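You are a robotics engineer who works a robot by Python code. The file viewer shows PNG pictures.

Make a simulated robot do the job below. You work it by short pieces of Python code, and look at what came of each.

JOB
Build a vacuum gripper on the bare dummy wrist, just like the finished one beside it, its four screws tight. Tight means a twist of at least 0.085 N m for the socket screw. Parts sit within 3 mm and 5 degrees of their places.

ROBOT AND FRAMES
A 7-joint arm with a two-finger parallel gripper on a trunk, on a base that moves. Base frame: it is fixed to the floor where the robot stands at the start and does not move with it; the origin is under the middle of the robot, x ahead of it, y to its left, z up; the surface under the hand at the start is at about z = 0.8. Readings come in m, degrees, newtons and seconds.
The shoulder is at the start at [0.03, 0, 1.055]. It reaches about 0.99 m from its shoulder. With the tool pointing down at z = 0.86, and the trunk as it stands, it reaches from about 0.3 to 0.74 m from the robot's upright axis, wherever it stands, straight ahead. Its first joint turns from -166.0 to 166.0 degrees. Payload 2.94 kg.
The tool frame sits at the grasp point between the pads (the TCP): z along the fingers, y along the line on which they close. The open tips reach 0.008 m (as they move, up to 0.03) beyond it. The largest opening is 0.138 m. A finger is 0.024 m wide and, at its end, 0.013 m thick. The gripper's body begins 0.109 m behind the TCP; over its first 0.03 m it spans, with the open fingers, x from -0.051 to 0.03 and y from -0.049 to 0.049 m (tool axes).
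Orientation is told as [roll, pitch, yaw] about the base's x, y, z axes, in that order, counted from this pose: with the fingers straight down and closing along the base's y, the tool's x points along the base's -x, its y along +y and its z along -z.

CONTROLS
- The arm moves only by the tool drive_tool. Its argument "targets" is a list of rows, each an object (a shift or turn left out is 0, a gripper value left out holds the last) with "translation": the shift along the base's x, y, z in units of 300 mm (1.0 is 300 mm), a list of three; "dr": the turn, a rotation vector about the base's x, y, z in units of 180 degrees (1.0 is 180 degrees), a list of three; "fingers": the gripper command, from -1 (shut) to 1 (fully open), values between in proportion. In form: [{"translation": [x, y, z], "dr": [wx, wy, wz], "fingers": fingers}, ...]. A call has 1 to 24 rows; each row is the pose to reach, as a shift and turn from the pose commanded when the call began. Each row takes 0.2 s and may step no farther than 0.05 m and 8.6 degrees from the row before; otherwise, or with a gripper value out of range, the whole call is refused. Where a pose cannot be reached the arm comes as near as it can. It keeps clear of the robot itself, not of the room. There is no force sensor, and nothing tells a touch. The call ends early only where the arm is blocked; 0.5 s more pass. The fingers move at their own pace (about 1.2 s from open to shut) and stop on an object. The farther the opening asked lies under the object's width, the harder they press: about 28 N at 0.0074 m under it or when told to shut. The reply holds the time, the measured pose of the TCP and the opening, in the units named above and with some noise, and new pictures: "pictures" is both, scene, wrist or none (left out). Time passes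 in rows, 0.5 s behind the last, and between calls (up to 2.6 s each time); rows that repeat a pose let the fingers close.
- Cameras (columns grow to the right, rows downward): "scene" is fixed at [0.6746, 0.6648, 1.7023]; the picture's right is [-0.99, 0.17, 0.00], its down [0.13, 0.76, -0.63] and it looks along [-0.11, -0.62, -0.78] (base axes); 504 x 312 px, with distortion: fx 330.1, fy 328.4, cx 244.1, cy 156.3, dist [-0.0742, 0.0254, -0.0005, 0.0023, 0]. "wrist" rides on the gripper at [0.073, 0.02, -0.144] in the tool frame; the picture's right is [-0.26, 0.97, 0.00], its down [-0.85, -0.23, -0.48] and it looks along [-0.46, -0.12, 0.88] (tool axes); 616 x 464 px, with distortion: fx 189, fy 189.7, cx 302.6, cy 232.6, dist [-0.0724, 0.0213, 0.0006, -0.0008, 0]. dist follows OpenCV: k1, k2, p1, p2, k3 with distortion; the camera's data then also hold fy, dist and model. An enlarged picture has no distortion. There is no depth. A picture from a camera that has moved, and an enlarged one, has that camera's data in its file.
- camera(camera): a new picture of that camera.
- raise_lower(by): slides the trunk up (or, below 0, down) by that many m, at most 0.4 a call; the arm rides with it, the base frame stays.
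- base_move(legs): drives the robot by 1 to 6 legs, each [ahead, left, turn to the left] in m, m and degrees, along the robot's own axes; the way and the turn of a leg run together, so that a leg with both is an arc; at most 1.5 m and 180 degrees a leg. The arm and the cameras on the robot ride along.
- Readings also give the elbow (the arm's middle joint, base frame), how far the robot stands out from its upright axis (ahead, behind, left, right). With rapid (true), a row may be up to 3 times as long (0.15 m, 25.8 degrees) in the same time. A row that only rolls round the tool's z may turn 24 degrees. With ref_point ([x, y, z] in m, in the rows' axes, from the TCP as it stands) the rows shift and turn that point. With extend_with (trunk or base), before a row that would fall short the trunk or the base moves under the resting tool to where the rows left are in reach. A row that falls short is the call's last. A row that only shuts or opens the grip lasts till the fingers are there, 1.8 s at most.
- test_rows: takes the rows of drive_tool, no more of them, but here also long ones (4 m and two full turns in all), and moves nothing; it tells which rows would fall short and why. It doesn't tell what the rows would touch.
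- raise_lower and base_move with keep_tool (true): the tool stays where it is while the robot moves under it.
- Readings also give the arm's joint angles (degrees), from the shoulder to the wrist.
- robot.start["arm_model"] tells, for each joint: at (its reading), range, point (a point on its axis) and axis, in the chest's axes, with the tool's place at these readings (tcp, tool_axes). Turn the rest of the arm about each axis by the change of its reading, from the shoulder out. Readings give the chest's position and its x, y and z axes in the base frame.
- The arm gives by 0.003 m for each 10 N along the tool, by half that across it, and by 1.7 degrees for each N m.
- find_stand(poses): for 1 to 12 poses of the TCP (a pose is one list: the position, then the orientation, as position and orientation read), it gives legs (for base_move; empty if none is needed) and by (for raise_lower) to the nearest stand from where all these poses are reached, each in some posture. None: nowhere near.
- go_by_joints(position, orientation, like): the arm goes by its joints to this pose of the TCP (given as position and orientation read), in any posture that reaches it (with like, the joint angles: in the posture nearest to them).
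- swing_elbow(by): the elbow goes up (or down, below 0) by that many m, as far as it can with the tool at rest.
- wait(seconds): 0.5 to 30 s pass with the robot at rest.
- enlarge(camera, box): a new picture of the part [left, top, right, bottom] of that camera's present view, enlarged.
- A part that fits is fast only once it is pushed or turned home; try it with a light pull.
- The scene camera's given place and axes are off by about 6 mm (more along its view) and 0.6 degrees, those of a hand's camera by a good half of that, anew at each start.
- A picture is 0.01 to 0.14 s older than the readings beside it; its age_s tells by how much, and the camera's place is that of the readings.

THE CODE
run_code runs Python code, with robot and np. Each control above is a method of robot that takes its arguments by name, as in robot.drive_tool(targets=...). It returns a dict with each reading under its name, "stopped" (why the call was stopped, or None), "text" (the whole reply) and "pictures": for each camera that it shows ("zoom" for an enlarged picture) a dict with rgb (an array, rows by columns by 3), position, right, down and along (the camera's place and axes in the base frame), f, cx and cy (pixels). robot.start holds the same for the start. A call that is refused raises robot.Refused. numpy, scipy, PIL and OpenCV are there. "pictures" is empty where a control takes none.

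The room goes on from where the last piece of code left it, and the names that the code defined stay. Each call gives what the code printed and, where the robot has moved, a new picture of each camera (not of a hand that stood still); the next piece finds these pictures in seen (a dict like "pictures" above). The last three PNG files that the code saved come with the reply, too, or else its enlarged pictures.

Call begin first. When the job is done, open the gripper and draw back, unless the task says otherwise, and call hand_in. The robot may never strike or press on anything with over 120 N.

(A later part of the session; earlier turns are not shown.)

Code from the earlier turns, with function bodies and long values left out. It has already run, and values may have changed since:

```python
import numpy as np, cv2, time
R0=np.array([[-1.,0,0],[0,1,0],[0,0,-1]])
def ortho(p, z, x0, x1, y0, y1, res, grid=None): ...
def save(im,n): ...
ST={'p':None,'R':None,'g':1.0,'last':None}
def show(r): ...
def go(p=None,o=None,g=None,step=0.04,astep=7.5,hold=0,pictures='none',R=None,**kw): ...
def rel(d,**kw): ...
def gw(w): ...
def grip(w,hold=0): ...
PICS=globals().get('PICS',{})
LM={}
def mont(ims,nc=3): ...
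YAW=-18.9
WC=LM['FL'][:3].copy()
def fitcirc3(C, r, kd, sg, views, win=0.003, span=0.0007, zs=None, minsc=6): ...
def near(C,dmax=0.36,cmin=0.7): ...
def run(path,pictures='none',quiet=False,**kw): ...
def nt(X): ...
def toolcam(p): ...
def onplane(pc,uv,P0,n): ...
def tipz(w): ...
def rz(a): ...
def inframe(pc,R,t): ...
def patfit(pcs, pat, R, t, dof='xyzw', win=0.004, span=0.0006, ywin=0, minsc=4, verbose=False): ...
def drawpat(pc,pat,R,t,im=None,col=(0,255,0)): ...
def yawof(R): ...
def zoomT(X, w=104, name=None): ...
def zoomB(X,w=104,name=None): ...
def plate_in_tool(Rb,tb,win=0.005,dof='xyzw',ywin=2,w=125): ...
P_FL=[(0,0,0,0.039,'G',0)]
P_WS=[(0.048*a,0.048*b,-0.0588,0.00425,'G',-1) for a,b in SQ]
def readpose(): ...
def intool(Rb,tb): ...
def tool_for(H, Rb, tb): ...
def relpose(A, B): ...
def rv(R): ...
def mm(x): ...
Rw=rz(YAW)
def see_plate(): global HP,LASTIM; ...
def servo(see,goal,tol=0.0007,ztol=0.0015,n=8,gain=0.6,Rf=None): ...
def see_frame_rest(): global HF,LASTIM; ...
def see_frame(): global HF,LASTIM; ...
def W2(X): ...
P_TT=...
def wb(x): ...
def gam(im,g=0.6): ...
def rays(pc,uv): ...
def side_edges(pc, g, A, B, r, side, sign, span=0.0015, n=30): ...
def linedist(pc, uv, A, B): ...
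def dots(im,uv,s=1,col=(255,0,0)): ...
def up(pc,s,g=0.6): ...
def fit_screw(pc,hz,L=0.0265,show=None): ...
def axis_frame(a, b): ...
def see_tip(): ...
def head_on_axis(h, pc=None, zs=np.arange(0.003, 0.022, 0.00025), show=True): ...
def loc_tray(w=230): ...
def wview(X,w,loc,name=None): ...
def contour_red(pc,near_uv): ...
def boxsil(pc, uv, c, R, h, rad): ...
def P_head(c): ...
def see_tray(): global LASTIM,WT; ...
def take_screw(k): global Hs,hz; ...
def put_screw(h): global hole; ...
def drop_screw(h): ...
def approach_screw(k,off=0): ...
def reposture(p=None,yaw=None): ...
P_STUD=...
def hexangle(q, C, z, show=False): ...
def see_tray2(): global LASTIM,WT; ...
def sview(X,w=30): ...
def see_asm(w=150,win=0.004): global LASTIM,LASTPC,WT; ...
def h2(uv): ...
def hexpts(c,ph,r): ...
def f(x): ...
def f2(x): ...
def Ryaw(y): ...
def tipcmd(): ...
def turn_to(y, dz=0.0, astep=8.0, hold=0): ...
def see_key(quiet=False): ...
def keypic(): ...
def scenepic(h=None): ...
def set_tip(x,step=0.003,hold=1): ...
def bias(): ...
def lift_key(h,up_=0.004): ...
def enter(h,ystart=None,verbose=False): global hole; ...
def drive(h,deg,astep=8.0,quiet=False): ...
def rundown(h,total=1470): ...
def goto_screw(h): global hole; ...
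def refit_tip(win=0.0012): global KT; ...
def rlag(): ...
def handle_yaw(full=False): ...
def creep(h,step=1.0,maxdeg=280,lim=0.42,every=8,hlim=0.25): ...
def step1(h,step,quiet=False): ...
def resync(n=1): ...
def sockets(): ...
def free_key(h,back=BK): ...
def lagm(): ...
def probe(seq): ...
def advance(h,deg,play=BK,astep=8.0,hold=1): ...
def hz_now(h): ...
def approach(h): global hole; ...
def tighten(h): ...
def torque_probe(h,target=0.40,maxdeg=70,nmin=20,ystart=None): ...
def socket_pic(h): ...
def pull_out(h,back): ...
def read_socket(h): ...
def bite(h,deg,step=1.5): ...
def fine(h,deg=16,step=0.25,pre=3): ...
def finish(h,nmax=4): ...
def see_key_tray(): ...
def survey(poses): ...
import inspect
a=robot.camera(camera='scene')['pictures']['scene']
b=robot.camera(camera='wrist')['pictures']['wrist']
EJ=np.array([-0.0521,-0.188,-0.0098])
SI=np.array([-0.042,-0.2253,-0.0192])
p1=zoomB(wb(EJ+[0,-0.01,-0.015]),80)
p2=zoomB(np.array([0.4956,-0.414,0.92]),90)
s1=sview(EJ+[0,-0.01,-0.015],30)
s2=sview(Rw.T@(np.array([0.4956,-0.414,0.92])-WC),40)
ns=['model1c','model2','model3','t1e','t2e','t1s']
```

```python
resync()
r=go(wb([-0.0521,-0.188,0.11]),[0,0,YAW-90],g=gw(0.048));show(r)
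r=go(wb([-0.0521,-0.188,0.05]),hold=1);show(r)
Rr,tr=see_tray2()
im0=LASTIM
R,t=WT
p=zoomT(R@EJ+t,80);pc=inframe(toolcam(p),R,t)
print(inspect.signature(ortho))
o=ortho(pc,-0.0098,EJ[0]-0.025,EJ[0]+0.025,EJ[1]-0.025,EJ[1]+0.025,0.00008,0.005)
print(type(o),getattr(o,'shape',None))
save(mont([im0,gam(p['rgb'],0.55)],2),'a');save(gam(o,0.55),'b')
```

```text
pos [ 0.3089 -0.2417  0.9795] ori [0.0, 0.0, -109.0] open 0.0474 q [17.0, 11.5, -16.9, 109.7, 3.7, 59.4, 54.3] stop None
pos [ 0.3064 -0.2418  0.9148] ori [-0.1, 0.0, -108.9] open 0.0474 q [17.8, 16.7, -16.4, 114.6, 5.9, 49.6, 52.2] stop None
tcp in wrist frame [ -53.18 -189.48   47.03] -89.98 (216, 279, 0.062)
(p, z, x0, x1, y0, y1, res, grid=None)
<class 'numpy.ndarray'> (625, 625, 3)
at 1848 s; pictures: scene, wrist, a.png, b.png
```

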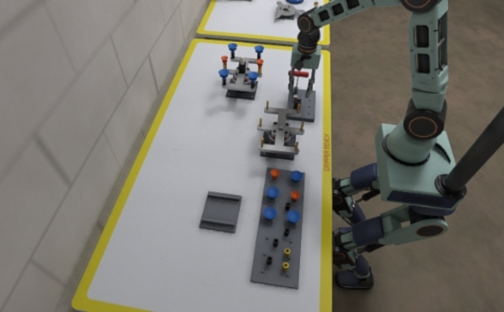

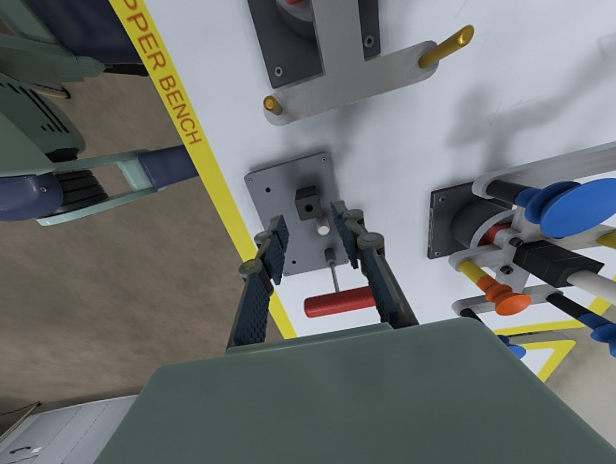

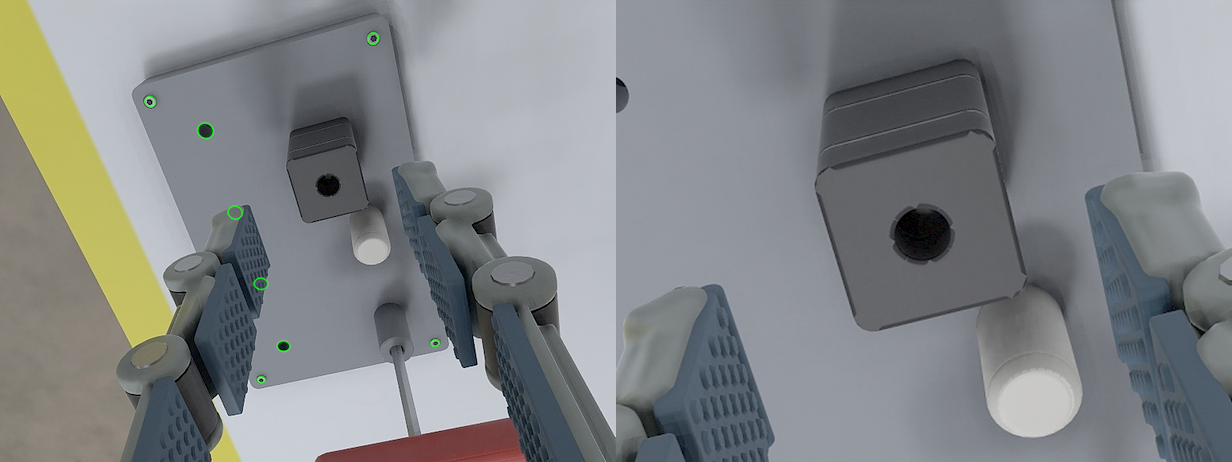

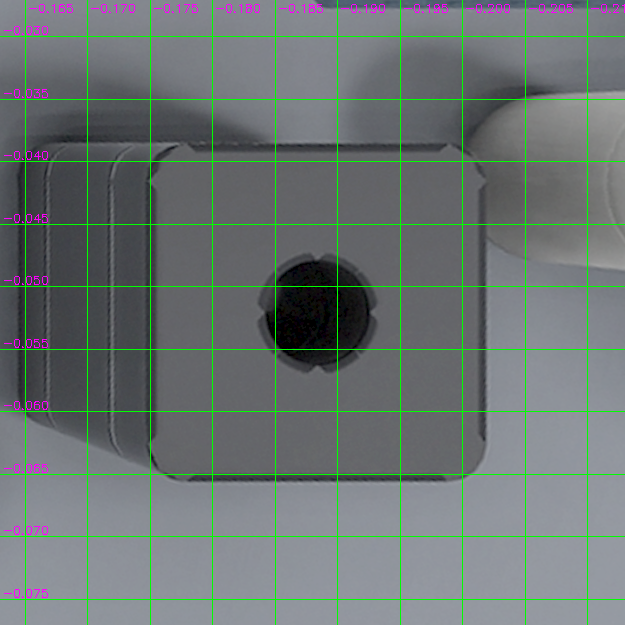

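```python
EJ=np.array([-0.0521,-0.1883,-0.0098])
ok=servo(see_tray2,[EJ[0],EJ[1],0.03],tol=0.0006);print(ok)
Rr,tr=see_tray2()
r=rel([0,0,-0.002-tr[2]],step=0.01,hold=1)
Rr,tr=see_tray2()
save(LASTIM,'a')
```

```text
tcp in wrist frame [ -53.18 -189.49   47.02] -89.98 (217, 282, 0.065)
tcp in wrist frame [ -51.66 -187.63   33.01] -89.97 (227, 293, 0.06)
tcp in wrist frame [ -50.55 -188.4    31.68] -89.99 (219, 259, 0.06)
tcp in wrist frame [ -51.34 -188.47   30.64] -89.97 (216, 259, 0.058)
tcp in wrist frame [ -51.98 -188.57   29.99] -90.0 (226, 281, 0.06)
True
tcp in wrist frame [ -51.98 -188.57   29.99] -89.99 (226, 275, 0.059)
tcp in wrist frame [ -52.03 -188.8    -2.06] -90.0 (179, 246, 0.076)
at 1852 s; pictures: scene, wrist, a.png
```

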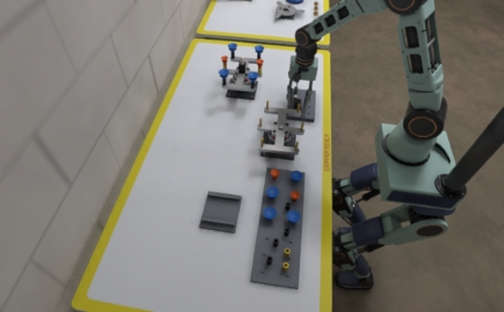

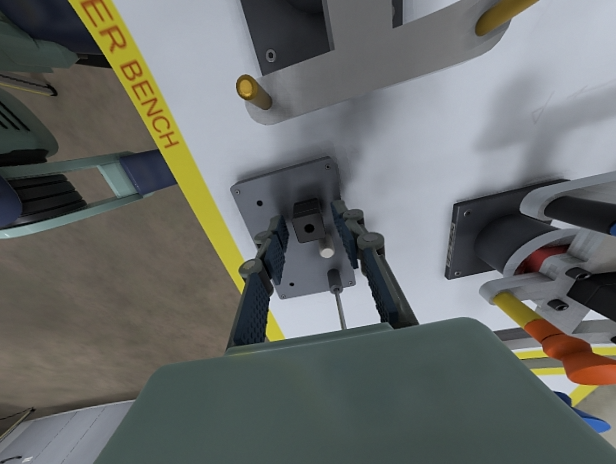

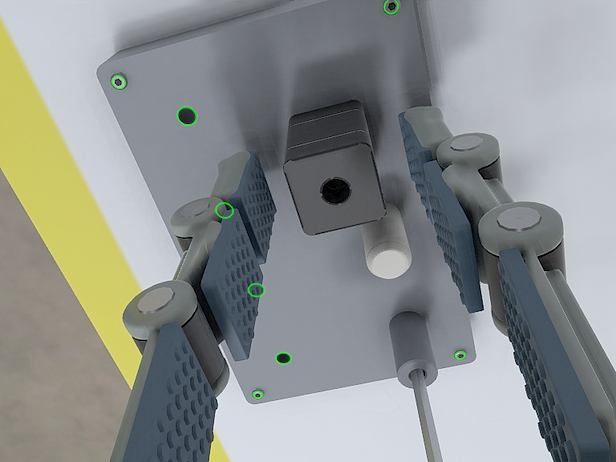

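```python
r=grip(0.032,1);r=go(g=-1,hold=2);show(r)
Rr,tr=see_tray2();R,t=WT
E0=R@EJ+t;print('ej top in tool',mm(E0));RE=R.copy()
def lag(): return mm(Rw.T@(np.array(ST['last']['position'])-ST['p']))
print(lag())
for dz in [0.002,0.004,0.008]:
    r=rel([0,0,dz],hold=1,quiet=True);print(lag(),r['opening'])
def ejview():
    p=zoomT(E0+[0,0,0.012],70);pc=inframe(toolcam(p),RE,E0)
    return p,pc
p,pc=ejview()
o=ortho(pc,0,-0.025,0.025,-0.025,0.025,0.00008,0.005)
save(gam(p['rgb'],0.55),'a');save(gam(o,0.55),'b')
```

```text
pos [ 0.3084 -0.2424  0.8682] ori [-0.2, -0.2, -108.9] open 0.0268 q [18.7, 21.8, -15.5, 116.9, 8.2, 42.4, 50.3] stop None
tcp in wrist frame [ -52.22 -188.81   -1.62] -90.0 (171, 218, 0.079)
ej top in tool [0.54 0.15 8.18]
[ 0.23 -1.28  1.01]
[ 0.28  0.12 -0.89] 0.0268
[ 1.1  -0.13 -0.59] 0.0268
[-1.12  0.8  -0.29] 0.0268
at 1855 s; pictures: scene, wrist, a.png, b.png
```

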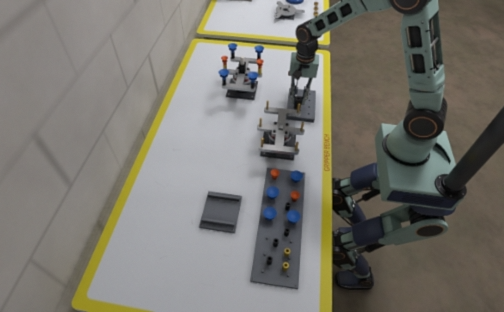

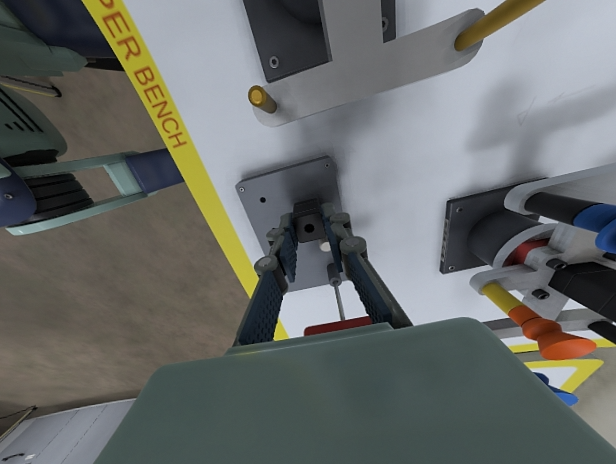

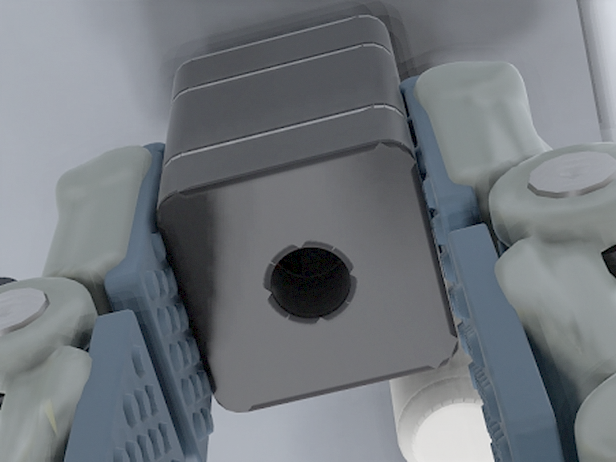

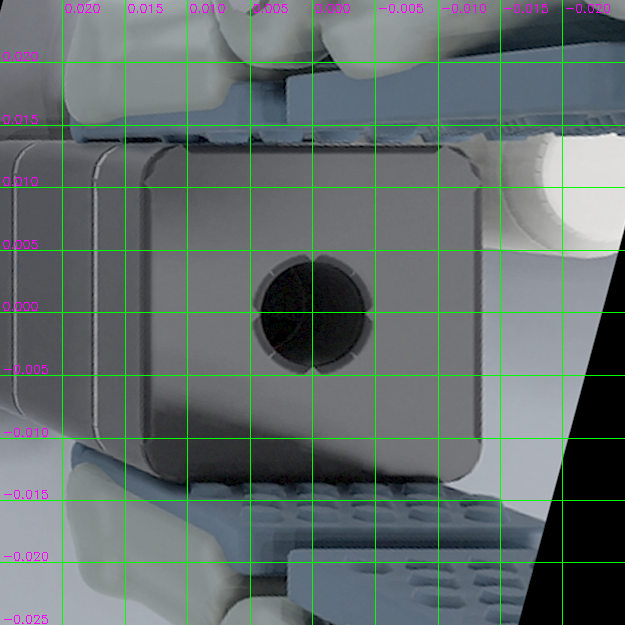

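```python
r=go(wb([EJ[0],EJ[1],0.135]),step=0.025);show(r)
r=go(wb([0,0,0.135]),[0,0,YAW-90+1.13],step=0.025);show(r)
r=go(wb([0,0,0.100]),step=0.02,hold=1);show(r)
def see_held(E):
    def f():
        R,t,info=see_asm()
        x=R.T@(E-t);print('held pt',mm(x),'yaw',round(yawof(R.T@R0.T),2),info)
        return R.T,x
    return f
EB=E0+RE@[0,0,-0.040]
see_held(EB)()
save(LASTIM,'a')
```

```text
pos [ 0.3082 -0.2435  1.0046] ori [-0.2, -0.2, -108.9] open 0.0268 q [16.1, 10.0, -17.7, 107.1, 3.2, 63.5, 54.6] stop None
pos [ 0.4169 -0.0815  1.0034] ori [0.2, 0.0, -107.7] open 0.0268 q [-1.1, 7.5, -6.7, 110.0, 1.0, 62.4, 82.5] stop None
pos [ 0.4162 -0.0816  0.9694] ori [0.0, 0.2, -107.9] open 0.0268 q [-0.9, 10.0, -6.7, 113.1, 1.6, 56.9, 81.9] stop None
held pt [-0.8  -1.19 50.76] yaw -89.06 (154, 201, 0.084)
at 1860 s; pictures: scene, wrist, a.png
```

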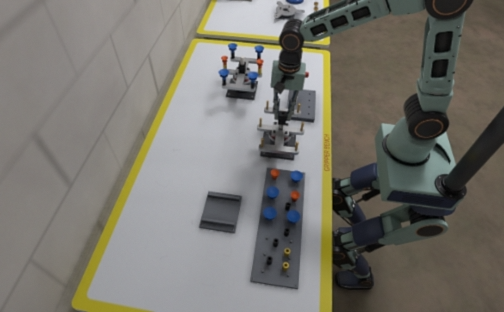

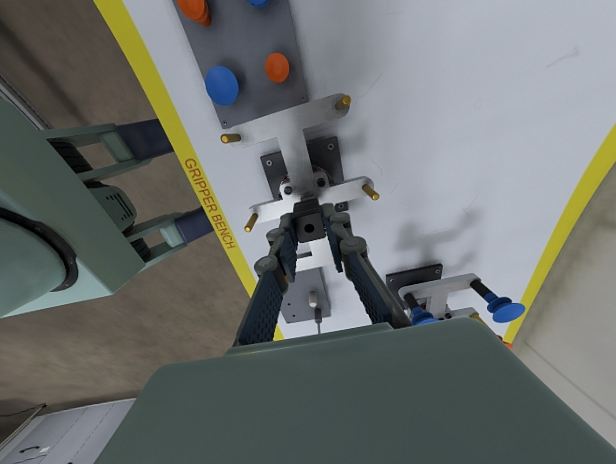

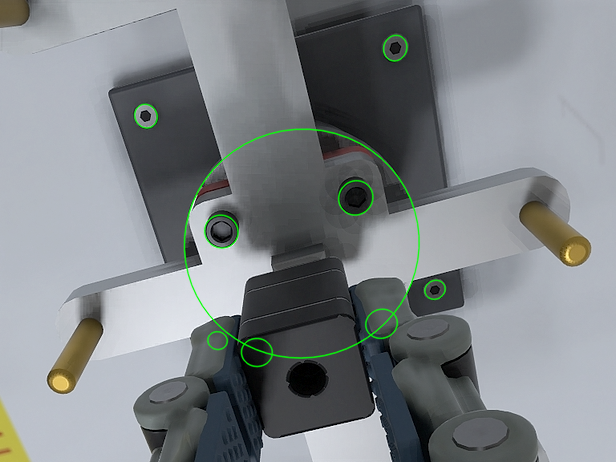

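```python
sE=see_held(EB)
ok=servo(sE,[0,0.00005,0.034],tol=0.0004,ztol=0.001,n=10);print(ok)
_,x=sE()
def stepdown(see,dzs,goalxy,maxlag=0.0025):
    _,x0=see();zc=x0[2];x=x0
    for dz in dzs:
        e=np.array(goalxy)-x[:2]
        e=e*0.5 if np.linalg.norm(e)>0.0003 else e*0
        rel(Rw@[e[0],e[1],-dz],step=0.004,hold=1,quiet=True);zc-=dz
        _,x=see();print('   cmd z',round(zc*1000,2),'lag',round((x[2]-zc)*1000,2))
        if x[2]-zc>maxlag: print('contact');break
    return x,zc
x,zc=stepdown(sE,[0.003,0.003,0.003,0.002],[0,0.00005])
save(LASTIM,'a')
```

```text
held pt [-0.81 -1.2  50.72] yaw -89.06 (159, 215, 0.075)
held pt [ 0.11  0.21 34.15] yaw -89.06 (171, 221, 0.06)
True
held pt [ 0.12  0.2  34.13] yaw -89.05 (158, 215, 0.059)
held pt [ 0.11  0.21 34.17] yaw -89.06 (162, 213, 0.06)
held pt [ 0.45  0.13 31.29] yaw -89.04 (150, 194, 0.078)
   cmd z 31.17 lag 0.12
held pt [ 0.27 -0.16 27.88] yaw -89.06 (152, 204, 0.083)
   cmd z 28.17 lag -0.29
held pt [ 0.29 -0.14 24.49] yaw -89.07 (153, 198, 0.079)
   cmd z 25.17 lag -0.68
held pt [ 0.28 -0.12 22.89] yaw -89.05 (160, 191, 0.059)
   cmd z 23.17 lag -0.27
at 1863 s; pictures: scene, wrist, a.png
```

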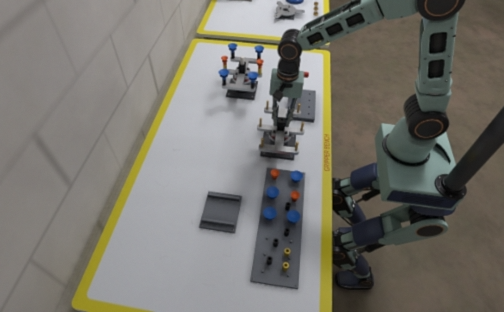

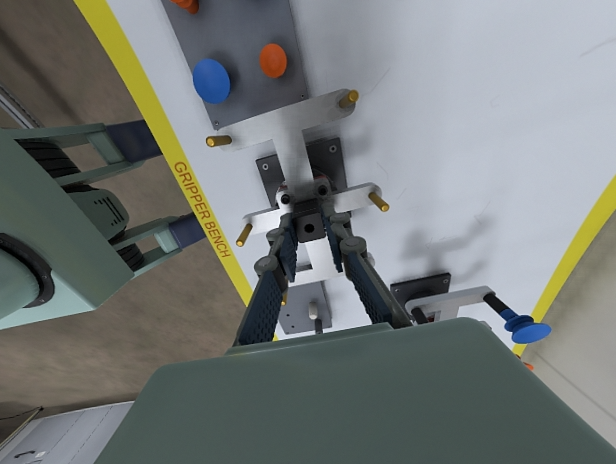

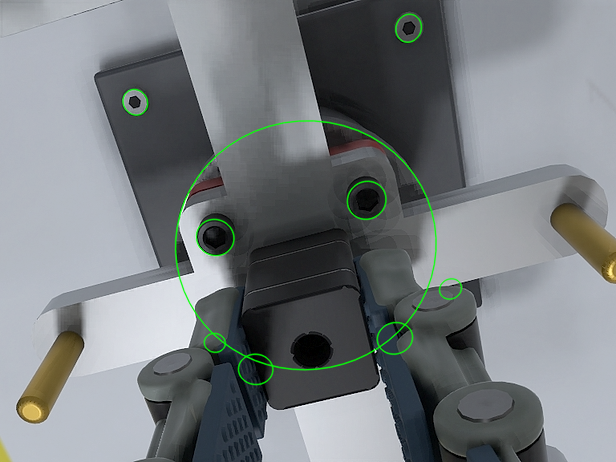

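```python
def ej_inhand():
    p=zoomT(E0,50);pc=toolcam(p)
    R,t,info=patfit(pc,[(0,0,-0.0005,0.00425,'G',1)],RE,E0,dof='xy',win=0.002,span=0.0004)
    return mm(RE.T@(t-E0)),info
print(ej_inhand())
for i in range(4):
    rel([0,0,-0.0015],step=0.004,hold=1,quiet=True);zc-=0.0015
    _,x=sE();print('   cmd z',round(zc*1000,2),'lag',round((x[2]-zc)*1000,2),ej_inhand())
save(LASTIM,'a')
```

```text
(array([-0.16, -0.22, -0.  ]), (44, 44, 0.064))
held pt [ 0.17 -0.24 21.88] yaw -89.06 (170, 198, 0.063)
   cmd z 21.67 lag 0.22 (array([-0.11, -0.17,  0.  ]), (48, 48, 0.049))
held pt [ 0.18 -0.25 21.86] yaw -89.07 (164, 203, 0.066)
   cmd z 20.17 lag 1.69 (array([-0.11, -0.17, -0.  ]), (46, 46, 0.048))
held pt [ 0.19 -0.25 21.84] yaw -89.06 (165, 193, 0.062)
   cmd z 18.67 lag 3.18 (array([-0.11, -0.17, -0.  ]), (46, 46, 0.046))
held pt [ 0.2  -0.21 21.97] yaw -89.07 (140, 185, 0.077)
   cmd z 17.17 lag 4.81 (array([-0.1 , -0.17,  0.  ]), (46, 46, 0.047))
at 1865 s; pictures: scene, wrist, a.png
```

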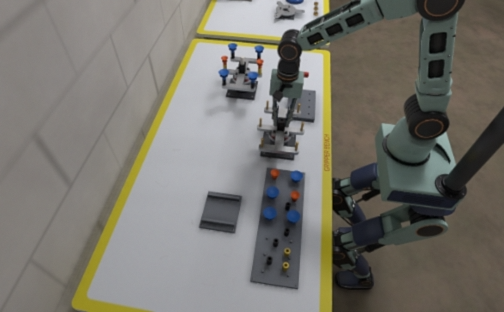

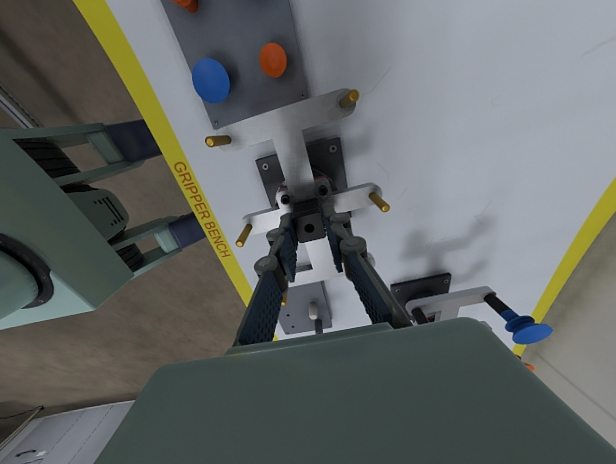

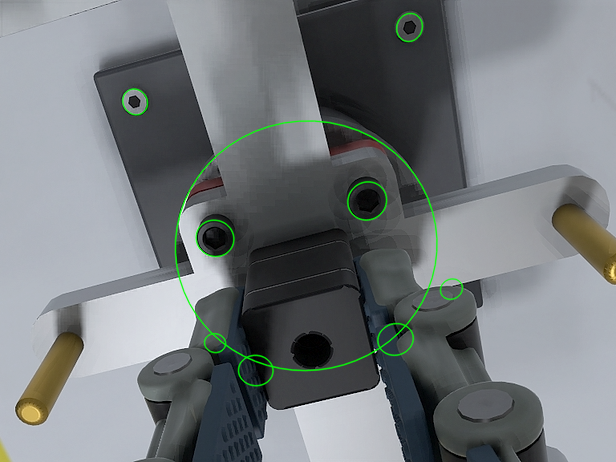

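```python
for dz in [0.0045,0.001,0.001]:
    rel([0,0,dz],step=0.004,hold=1,quiet=True);zc+=dz
    _,x=sE();print('   cmd z',round(zc*1000,2),'lag',round((x[2]-zc)*1000,2),ej_inhand())
```

```text
held pt [ 0.18 -0.31 21.7 ] yaw -89.12 (133, 196, 0.083)
   cmd z 21.67 lag 0.03 (array([-0.11, -0.17,  0.  ]), (46, 46, 0.05))
held pt [ 0.18 -0.33 21.59] yaw -89.12 (136, 195, 0.079)
   cmd z 22.67 lag -1.07 (array([-0.11, -0.17,  0.  ]), (46, 46, 0.046))
held pt [ 0.18 -0.29 21.73] yaw -89.11 (141, 199, 0.078)
   cmd z 23.67 lag -1.94 (array([-0.11, -0.16,  0.  ]), (47, 47, 0.052))
at 1867 s; pictures: scene, wrist, 3573_zoom.png, 3575_zoom.png, 3576_zoom.png
```

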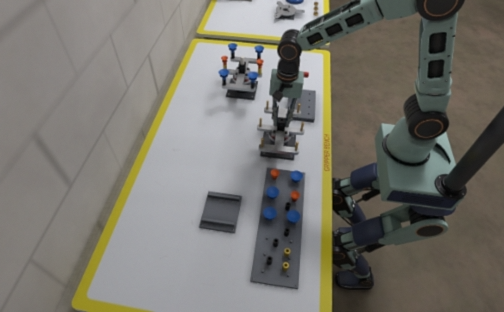

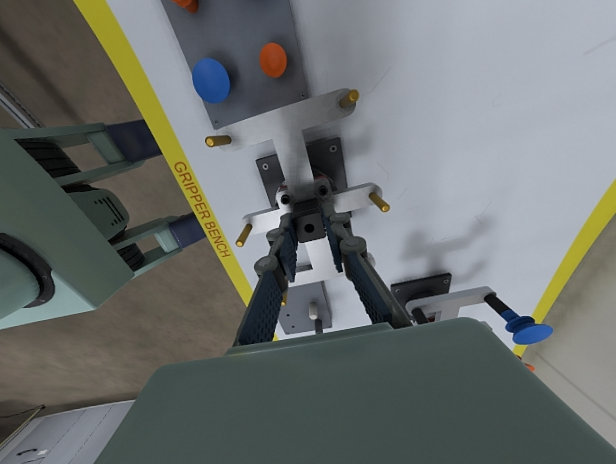

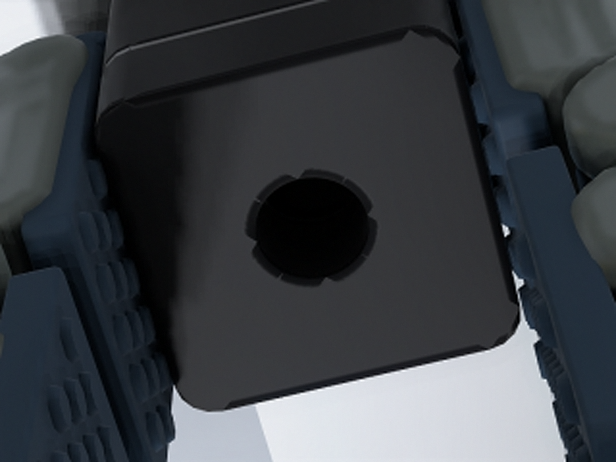

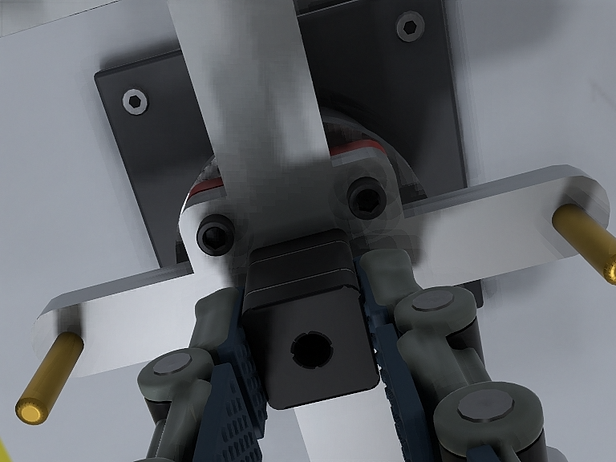

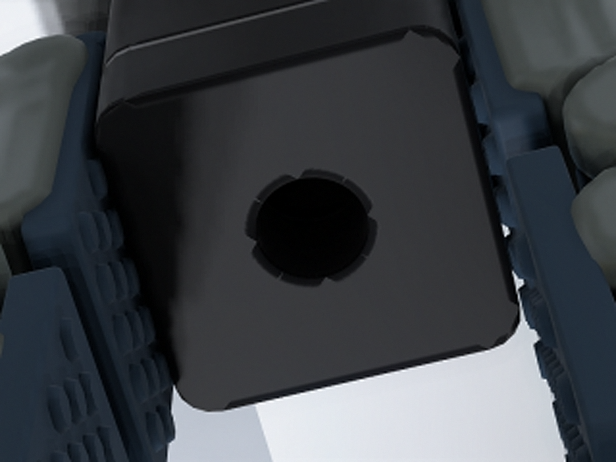

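```python
rel([0,0,-0.002],step=0.004,hold=1,quiet=True)
grip(0.045,2)
r=rel([0,0,0.055],step=0.015,hold=1)
R,t,info=see_asm();print(info)
p=zoomT(R@[0,0,0.055]+t,70);pc=inframe(toolcam(p),R,t)
o1=ortho(pc,0.062,-0.025,0.025,-0.025,0.025,0.00008,0.005)
resync()
r=go(wb([SI[0],SI[1],0.125]),[0,0,YAW-90],g=gw(0.036),step=0.03);show(r)
r=go(wb([SI[0],SI[1],0.04]),hold=1,step=0.03);show(r)
Rr,tr=see_tray2();im0=LASTIM
R,t=WT
p=zoomT(R@SI+t,60);pc=inframe(toolcam(p),R,t)
o=ortho(pc,SI[2],SI[0]-0.025,SI[0]+0.025,SI[1]-0.025,SI[1]+0.025,0.00008,0.005)
save(mont([im0,gam(p['rgb'],0.8)],2),'a');save(np.hstack([gam(o1,0.55),o]),'b')
```

```text
(229, 297, 0.066)
pos [ 0.3032 -0.2808  0.9926] ori [0.1, 0.3, -108.9] open 0.0364 q [19.8, 14.9, -18.7, 102.9, 5.6, 63.1, 49.1] stop None
pos [ 0.3057 -0.2814  0.9079] ori [0.0, 0.2, -108.9] open 0.0364 q [23.1, 21.4, -14.8, 108.9, 7.1, 50.6, 48.0] stop None
tcp in wrist frame [ -41.5  -226.67   38.9 ] -89.91 (251, 280, 0.04)
at 1873 s; pictures: scene, wrist, a.png, b.png
```

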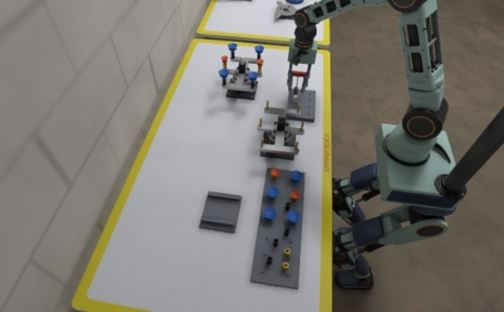

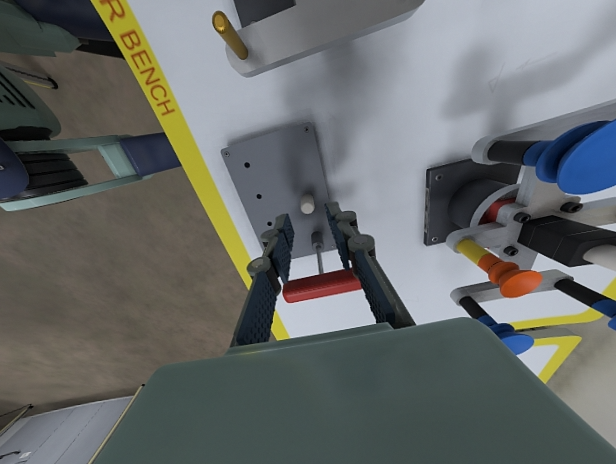

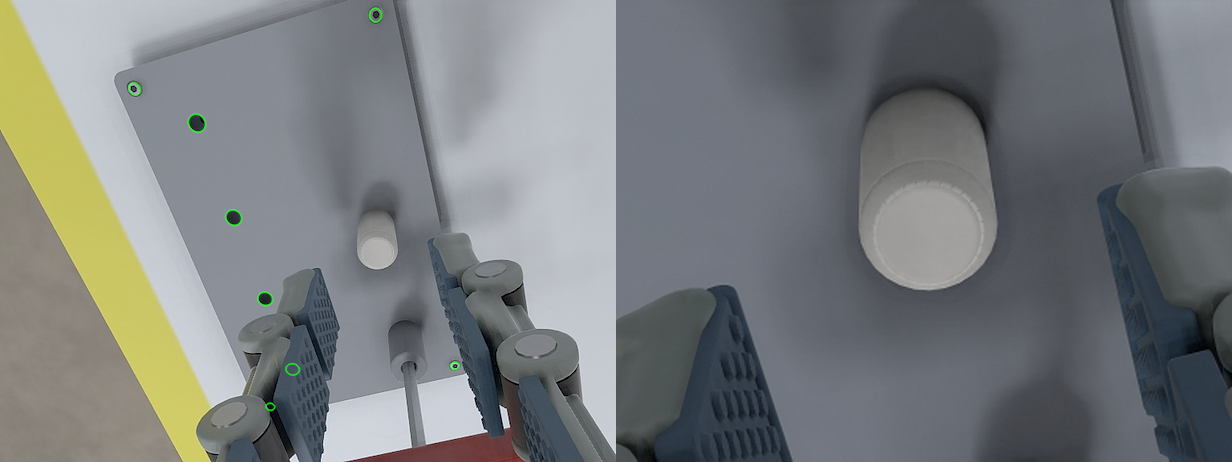

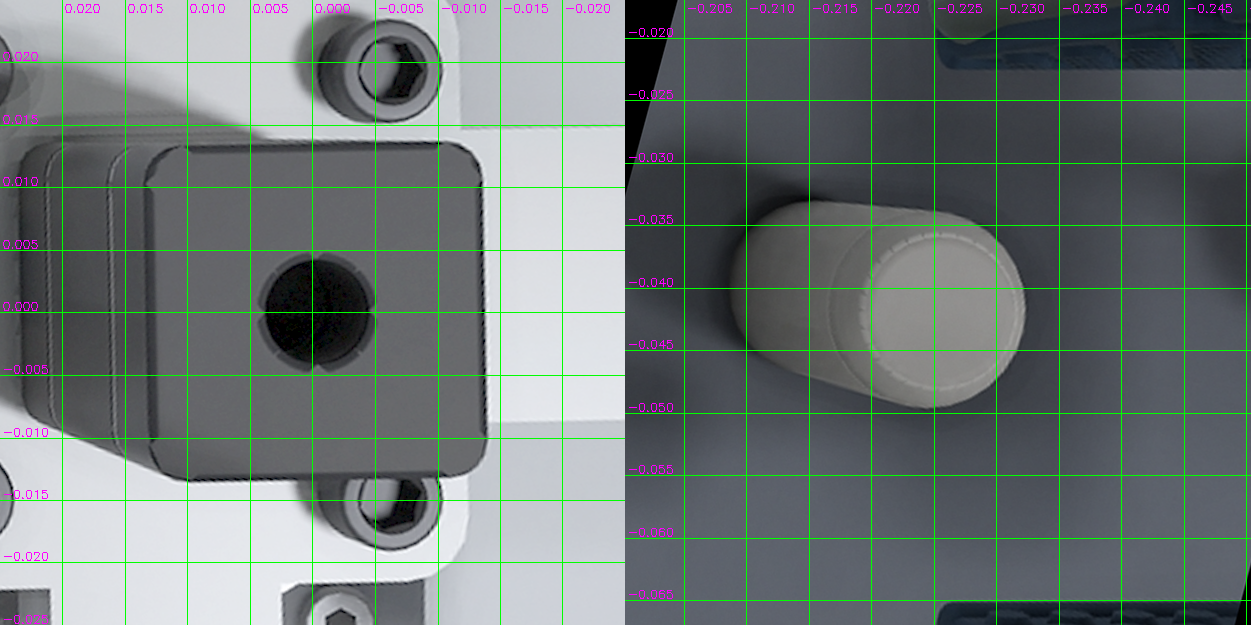

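```python
SI=np.array([-0.0419,-0.2253,-0.0192])
ok=servo(see_tray2,[SI[0],SI[1]+0.0003,0.018],tol=0.0006);print(ok)
Rr,tr=see_tray2()
r=rel([0,0,-0.012-tr[2]],step=0.01,hold=1)
ok=servo(see_tray2,[SI[0],SI[1],-0.012],tol=0.0005,n=4);print(ok)
r=grip(0.021,1);r=go(g=-1,hold=2);show(r)
Rr,tr=see_tray2();R,t=WT
S0=R@SI+t;print('silencer top in tool',mm(S0));RS=R.copy()
p0=zoomT(S0+[0,0,0.02],60)
for dz in [0.002,0.004,0.008]:
    r=rel([0,0,dz],hold=1,quiet=True);print(lag(),r['opening'])
r=rel([0,0,0.02],hold=1,step=0.01)
p=zoomT(S0+[0,0,0.02],60);pc=inframe(toolcam(p),RS,S0)
Rr,tr=see_tray2()
s=sview(tr+[0,0,-0.03],25)
o=ortho(pc,0,-0.025,0.025,-0.025,0.025,0.00008,0.005)
save(mont([gam(p0['rgb'],0.8),gam(p['rgb'],0.8),s['rgb'],LASTIM],2),'a');save(o,'b')
```

```text
tcp in wrist frame [ -41.5  -226.68   38.9 ] -89.91 (255, 283, 0.04)
tcp in wrist frame [ -41.75 -224.39   18.67] -89.93 (170, 196, 0.042)
tcp in wrist frame [ -42.82 -225.25   18.48] -89.91 (177, 212, 0.059)
tcp in wrist frame [ -41.8  -225.22   18.6 ] -89.93 (170, 197, 0.04)
True
tcp in wrist frame [ -41.8  -225.22   18.6 ] -89.93 (170, 197, 0.041)
tcp in wrist frame [ -41.81 -225.16  -12.19] -89.89 (180, 237, 0.041)
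True
pos [ 0.3054 -0.2793  0.8566] ori [0.0, 0.2, -108.9] open 0.0161 q [23.8, 26.3, -13.9, 111.5, 9.1, 43.2, 46.5] stop None
tcp in wrist frame [ -42.1  -225.36  -12.27] -90.1 (182, 201, 0.058)
silencer top in tool [0.04 0.2  6.93]
[-0.93  0.73 -0.  ] 0.0161
[-0.26  0.96 -1.1 ] 0.0161
[ 0.07  3.08 -0.5 ] 0.0161
tcp in wrist frame [ -41.76 -225.04   21.77] -89.94 (180, 201, 0.039)
at 1881 s; pictures: scene, wrist, a.png, b.png
```

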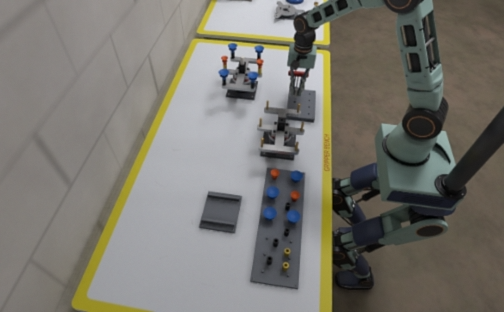

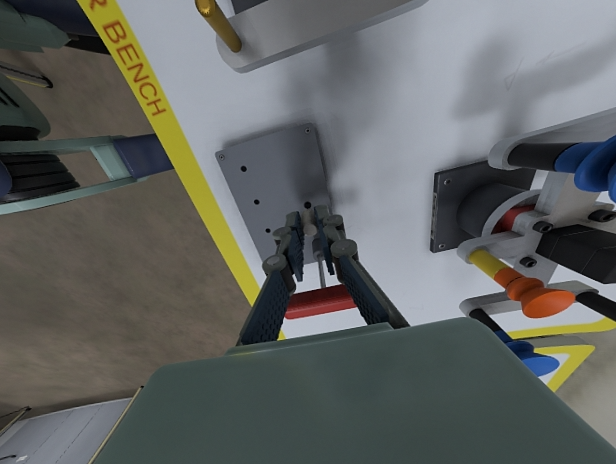

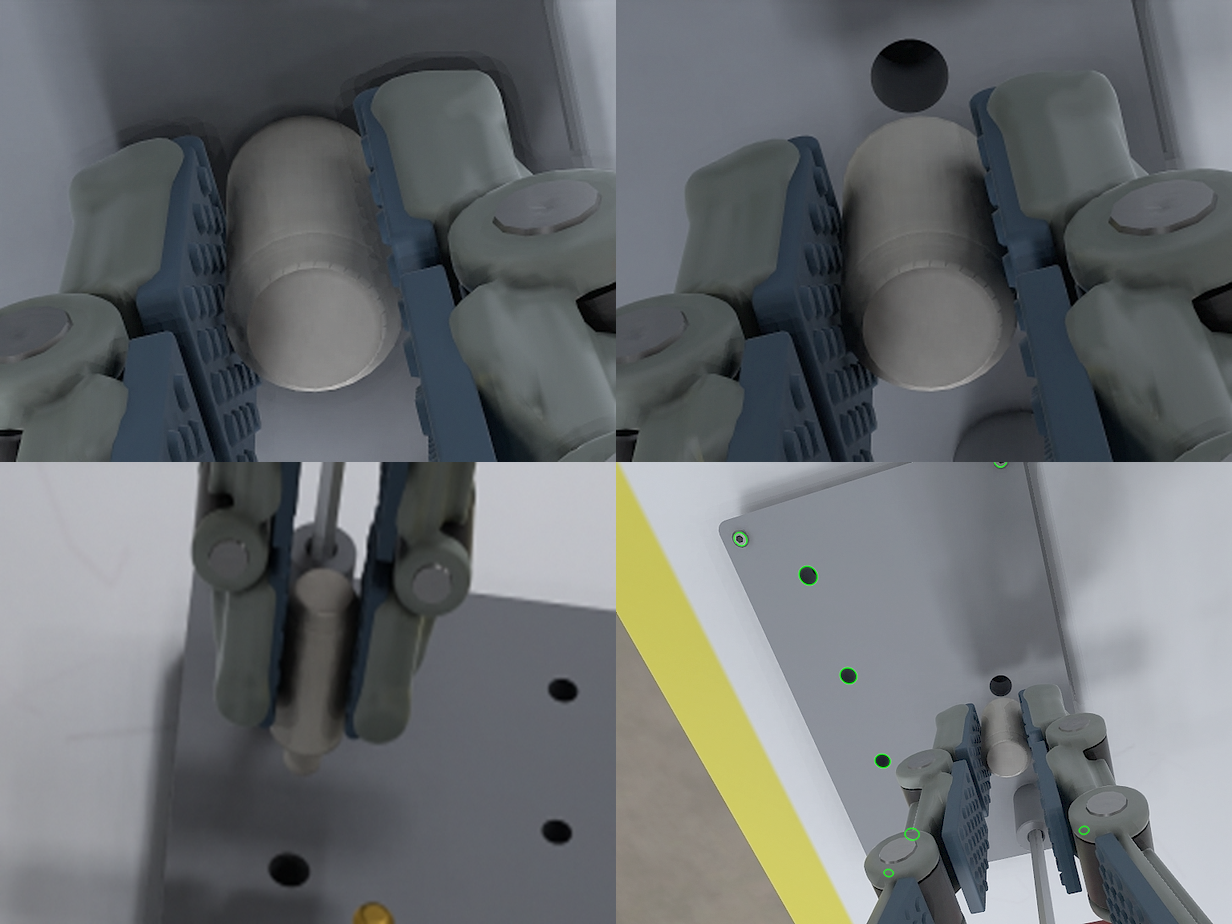

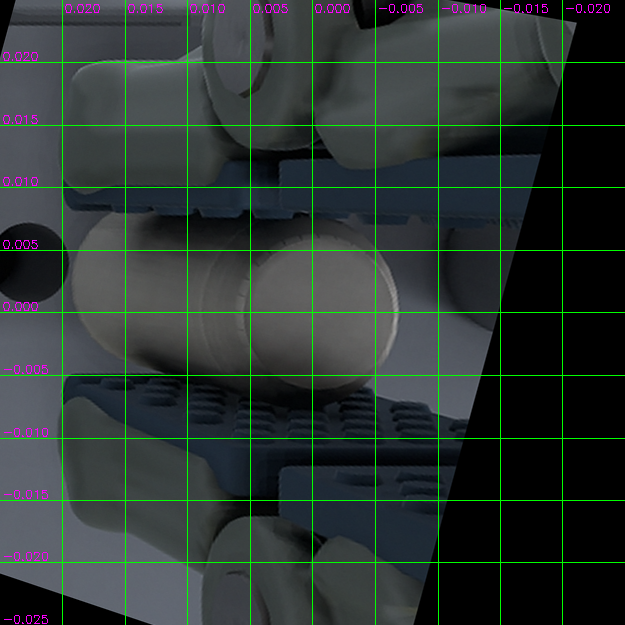

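```python
Rr,tr=see_tray2();R,t=WT
H=np.array([SI[0],SI[1],-0.0495])
p=zoomT(R@H+t,40);pc=toolcam(p)
for rr in [0.004,0.0043,0.0046]:
    R2,t2,info=patfit(pc,[(0,0,0,rr,'G',1)],R,R@H+t,dof='xy',win=0.002,span=0.0004);print(rr,mm(R.T@(t2-t)),info)
Hh=R.T@(t2-t)
SB=S0+RS@(Hh-SI)   # shoulder centre in tool
print('shoulder in tool',mm(SB))
r=go(wb([SI[0],SI[1],0.135]),step=0.025)
r=go(wb([0,0,0.135]),step=0.025,hold=1);show(r)
R,t,info=see_asm();print(info,mm(R.T@(SB-t)))
H=np.array([0,0,0.0615])
p=zoomT(R@H+t,50);pc=toolcam(p)
R2,t2,info=patfit(pc,[(0,0,0,0.00425,'G',1)],R,R@H+t,dof='xy',win=0.002,span=0.0004);print(mm(R.T@(t2-t)),info)
s=sview([0,0,0.08],25)
save(mont([LASTIM,gam(drawpat(pc,[(0,0,0,0.00425,'G',1)],R2,t2),0.6),s['rgb']],3),'a')
```

```text
tcp in wrist frame [ -41.76 -225.04   21.78] -89.94 (180, 201, 0.04)
0.004 [ -41.69 -224.75  -49.5 ] (14, 18, 0.071)
0.0043 [ -42.07 -225.09  -49.5 ] (19, 27, 0.056)
0.0046 [ -41.9  -225.33  -49.5 ] (48, 48, 0.048)
shoulder in tool [-0.1   0.2  37.23]
pos [ 0.4202 -0.08    1.0043] ori [0.1, 0.1, -108.8] open 0.0161 q [0.1, 7.6, -5.1, 109.3, 0.8, 63.0, 83.9] stop None
(203, 255, 0.06) [ 0.18  0.16 98.49]
[-0.1  -0.49 61.5 ] (46, 46, 0.063)
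at 1885 s; pictures: scene, wrist, a.png
```

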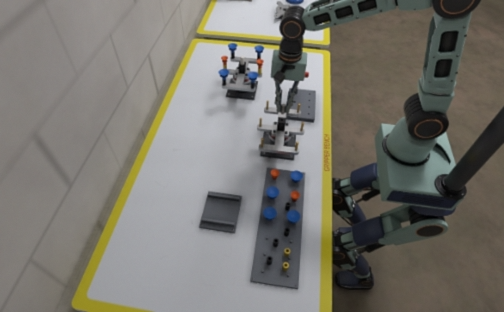

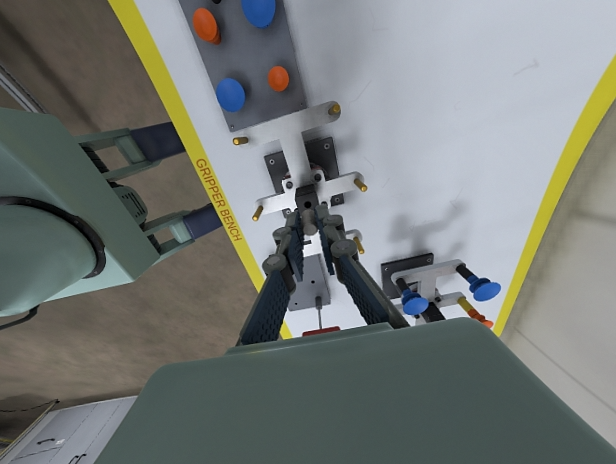

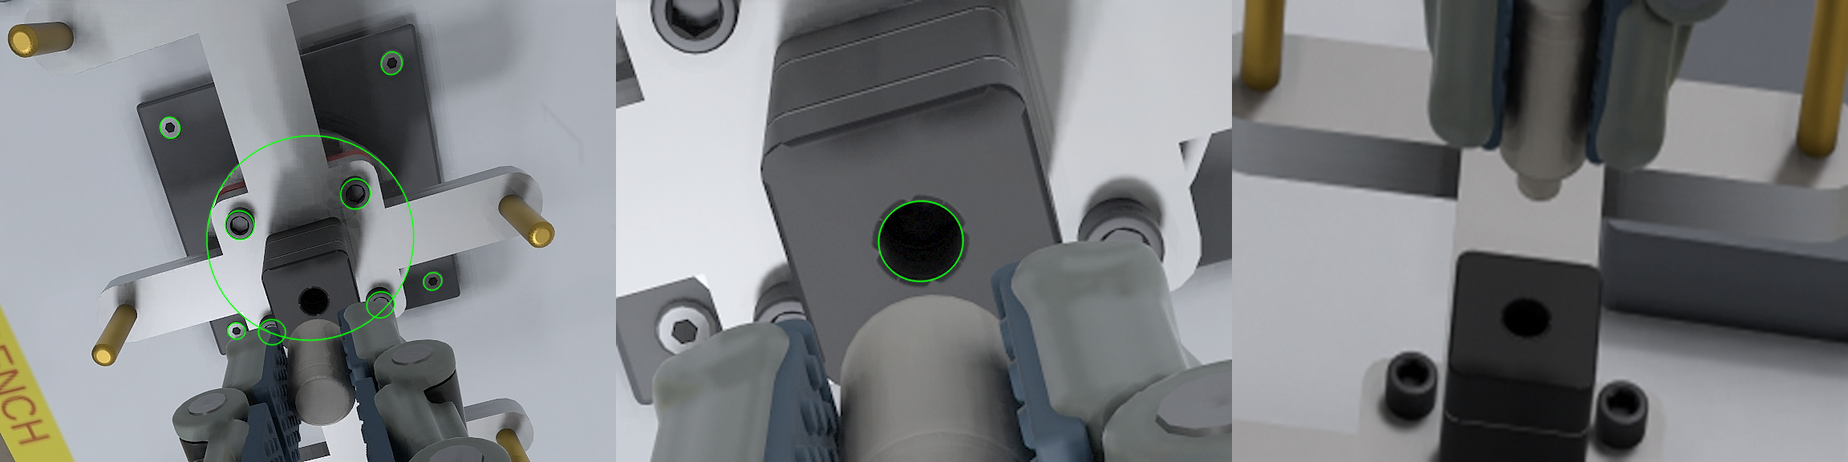

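```python
sS=see_held(SB)
rel([0,0,-0.018],step=0.01,hold=1,quiet=True)
G=[0,-0.0002]
ok=servo(sS,[*G,0.074],tol=0.0003,ztol=0.001,n=10);print(ok)
s0=sview([0,0,0.07],20)
x,zc=stepdown(sS,[0.002,0.002,0.002,0.002,0.002],G,maxlag=0.0018)
s=sview([0,0,0.07],20)
save(mont([LASTIM,gam(s0['rgb'],0.7),gam(s['rgb'],0.7)],3),'a')
```

```text
held pt [ 1.1   0.28 79.1 ] yaw -89.92 (195, 228, 0.043)
held pt [ 1.44  0.2  74.19] yaw -89.93 (195, 222, 0.041)
held pt [-0.18 -0.93 74.34] yaw -89.88 (200, 252, 0.075)
held pt [-1.39 -0.11 74.27] yaw -89.84 (181, 241, 0.062)
held pt [-0.2  -0.15 73.17] yaw -89.89 (208, 244, 0.06)
True
held pt [-0.2  -0.15 73.16] yaw -89.89 (207, 244, 0.06)
held pt [-0.11 -1.   71.3 ] yaw -89.91 (198, 221, 0.06)
   cmd z 71.16 lag 0.14
held pt [-0.33 -0.04 70.24] yaw -89.91 (196, 223, 0.057)
   cmd z 69.16 lag 1.08
held pt [-0.13 -0.23 67.66] yaw -89.92 (213, 235, 0.058)
   cmd z 67.16 lag 0.5
held pt [-0.08 -0.29 65.48] yaw -89.91 (199, 232, 0.058)
   cmd z 65.16 lag 0.32
held pt [-0.08 -0.28 63.32] yaw -89.91 (194, 223, 0.061)
   cmd z 63.16 lag 0.15
at 1890 s; pictures: scene, wrist, a.png
```

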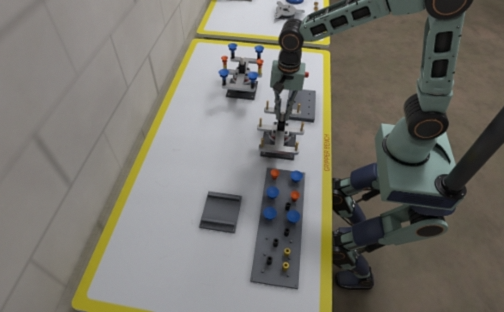

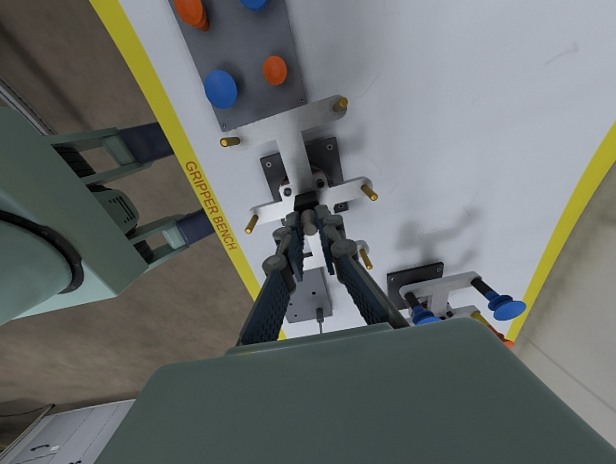

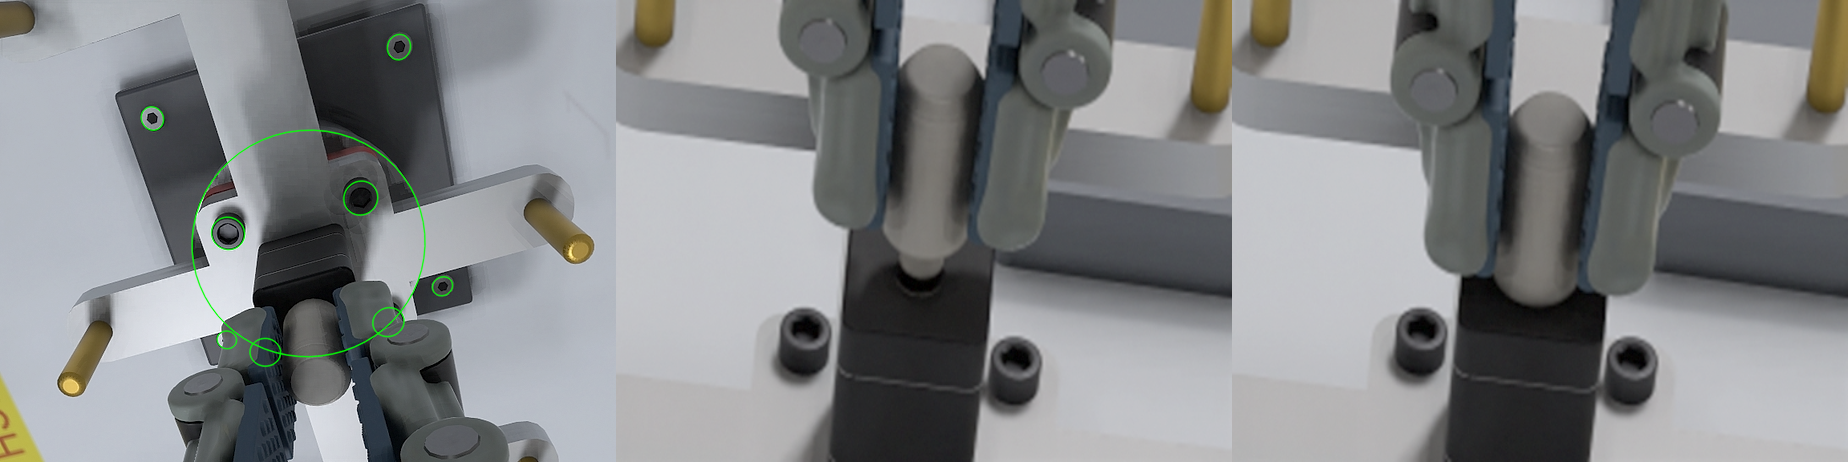

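```python
pa=zoomT(S0+[0,0,0.012],50)
def pushpull(see,zc,push=(0.0015,)*4,pull=0.0025):
    for dz in push:
        rel([0,0,-dz],step=0.004,hold=1,quiet=True);zc-=dz
        _,x=see();print('   cmd z',round(zc*1000,2),'lag',round((x[2]-zc)*1000,2))
    z0=x[2]
    for dz in [z0-zc,pull/2,pull/2]:
        rel([0,0,dz],step=0.004,hold=1,quiet=True);zc+=dz
        _,x=see();print('   cmd z',round(zc*1000,2),'lag',round((x[2]-zc)*1000,2))
    return x,zc
x,zc=pushpull(sS,zc)
pb=zoomT(S0+[0,0,0.012],50)
s=sview([0,0,0.07],20)
save(mont([gam(pa['rgb'],0.7),gam(pb['rgb'],0.7),gam(s['rgb'],0.7)],3),'a')
```

```text
held pt [-0.24 -0.27 62.36] yaw -89.92 (193, 223, 0.062)
   cmd z 61.66 lag 0.7
held pt [ 0.04 -0.16 62.27] yaw -89.91 (199, 252, 0.059)
   cmd z 60.16 lag 2.11
held pt [ 0.09 -0.17 62.25] yaw -89.93 (188, 242, 0.064)
   cmd z 58.66 lag 3.59
held pt [ 0.   -0.19 62.18] yaw -89.91 (200, 241, 0.059)
   cmd z 57.16 lag 5.02
held pt [ 0.09 -0.2  62.17] yaw -89.95 (207, 244, 0.061)
   cmd z 62.18 lag -0.01
held pt [ 0.08 -0.25 62.13] yaw -89.91 (204, 247, 0.079)
   cmd z 63.43 lag -1.3
held pt [ 0.01 -0.22 62.14] yaw -89.91 (201, 247, 0.063)
   cmd z 64.68 lag -2.54
at 1894 s; pictures: scene, wrist, a.png
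```

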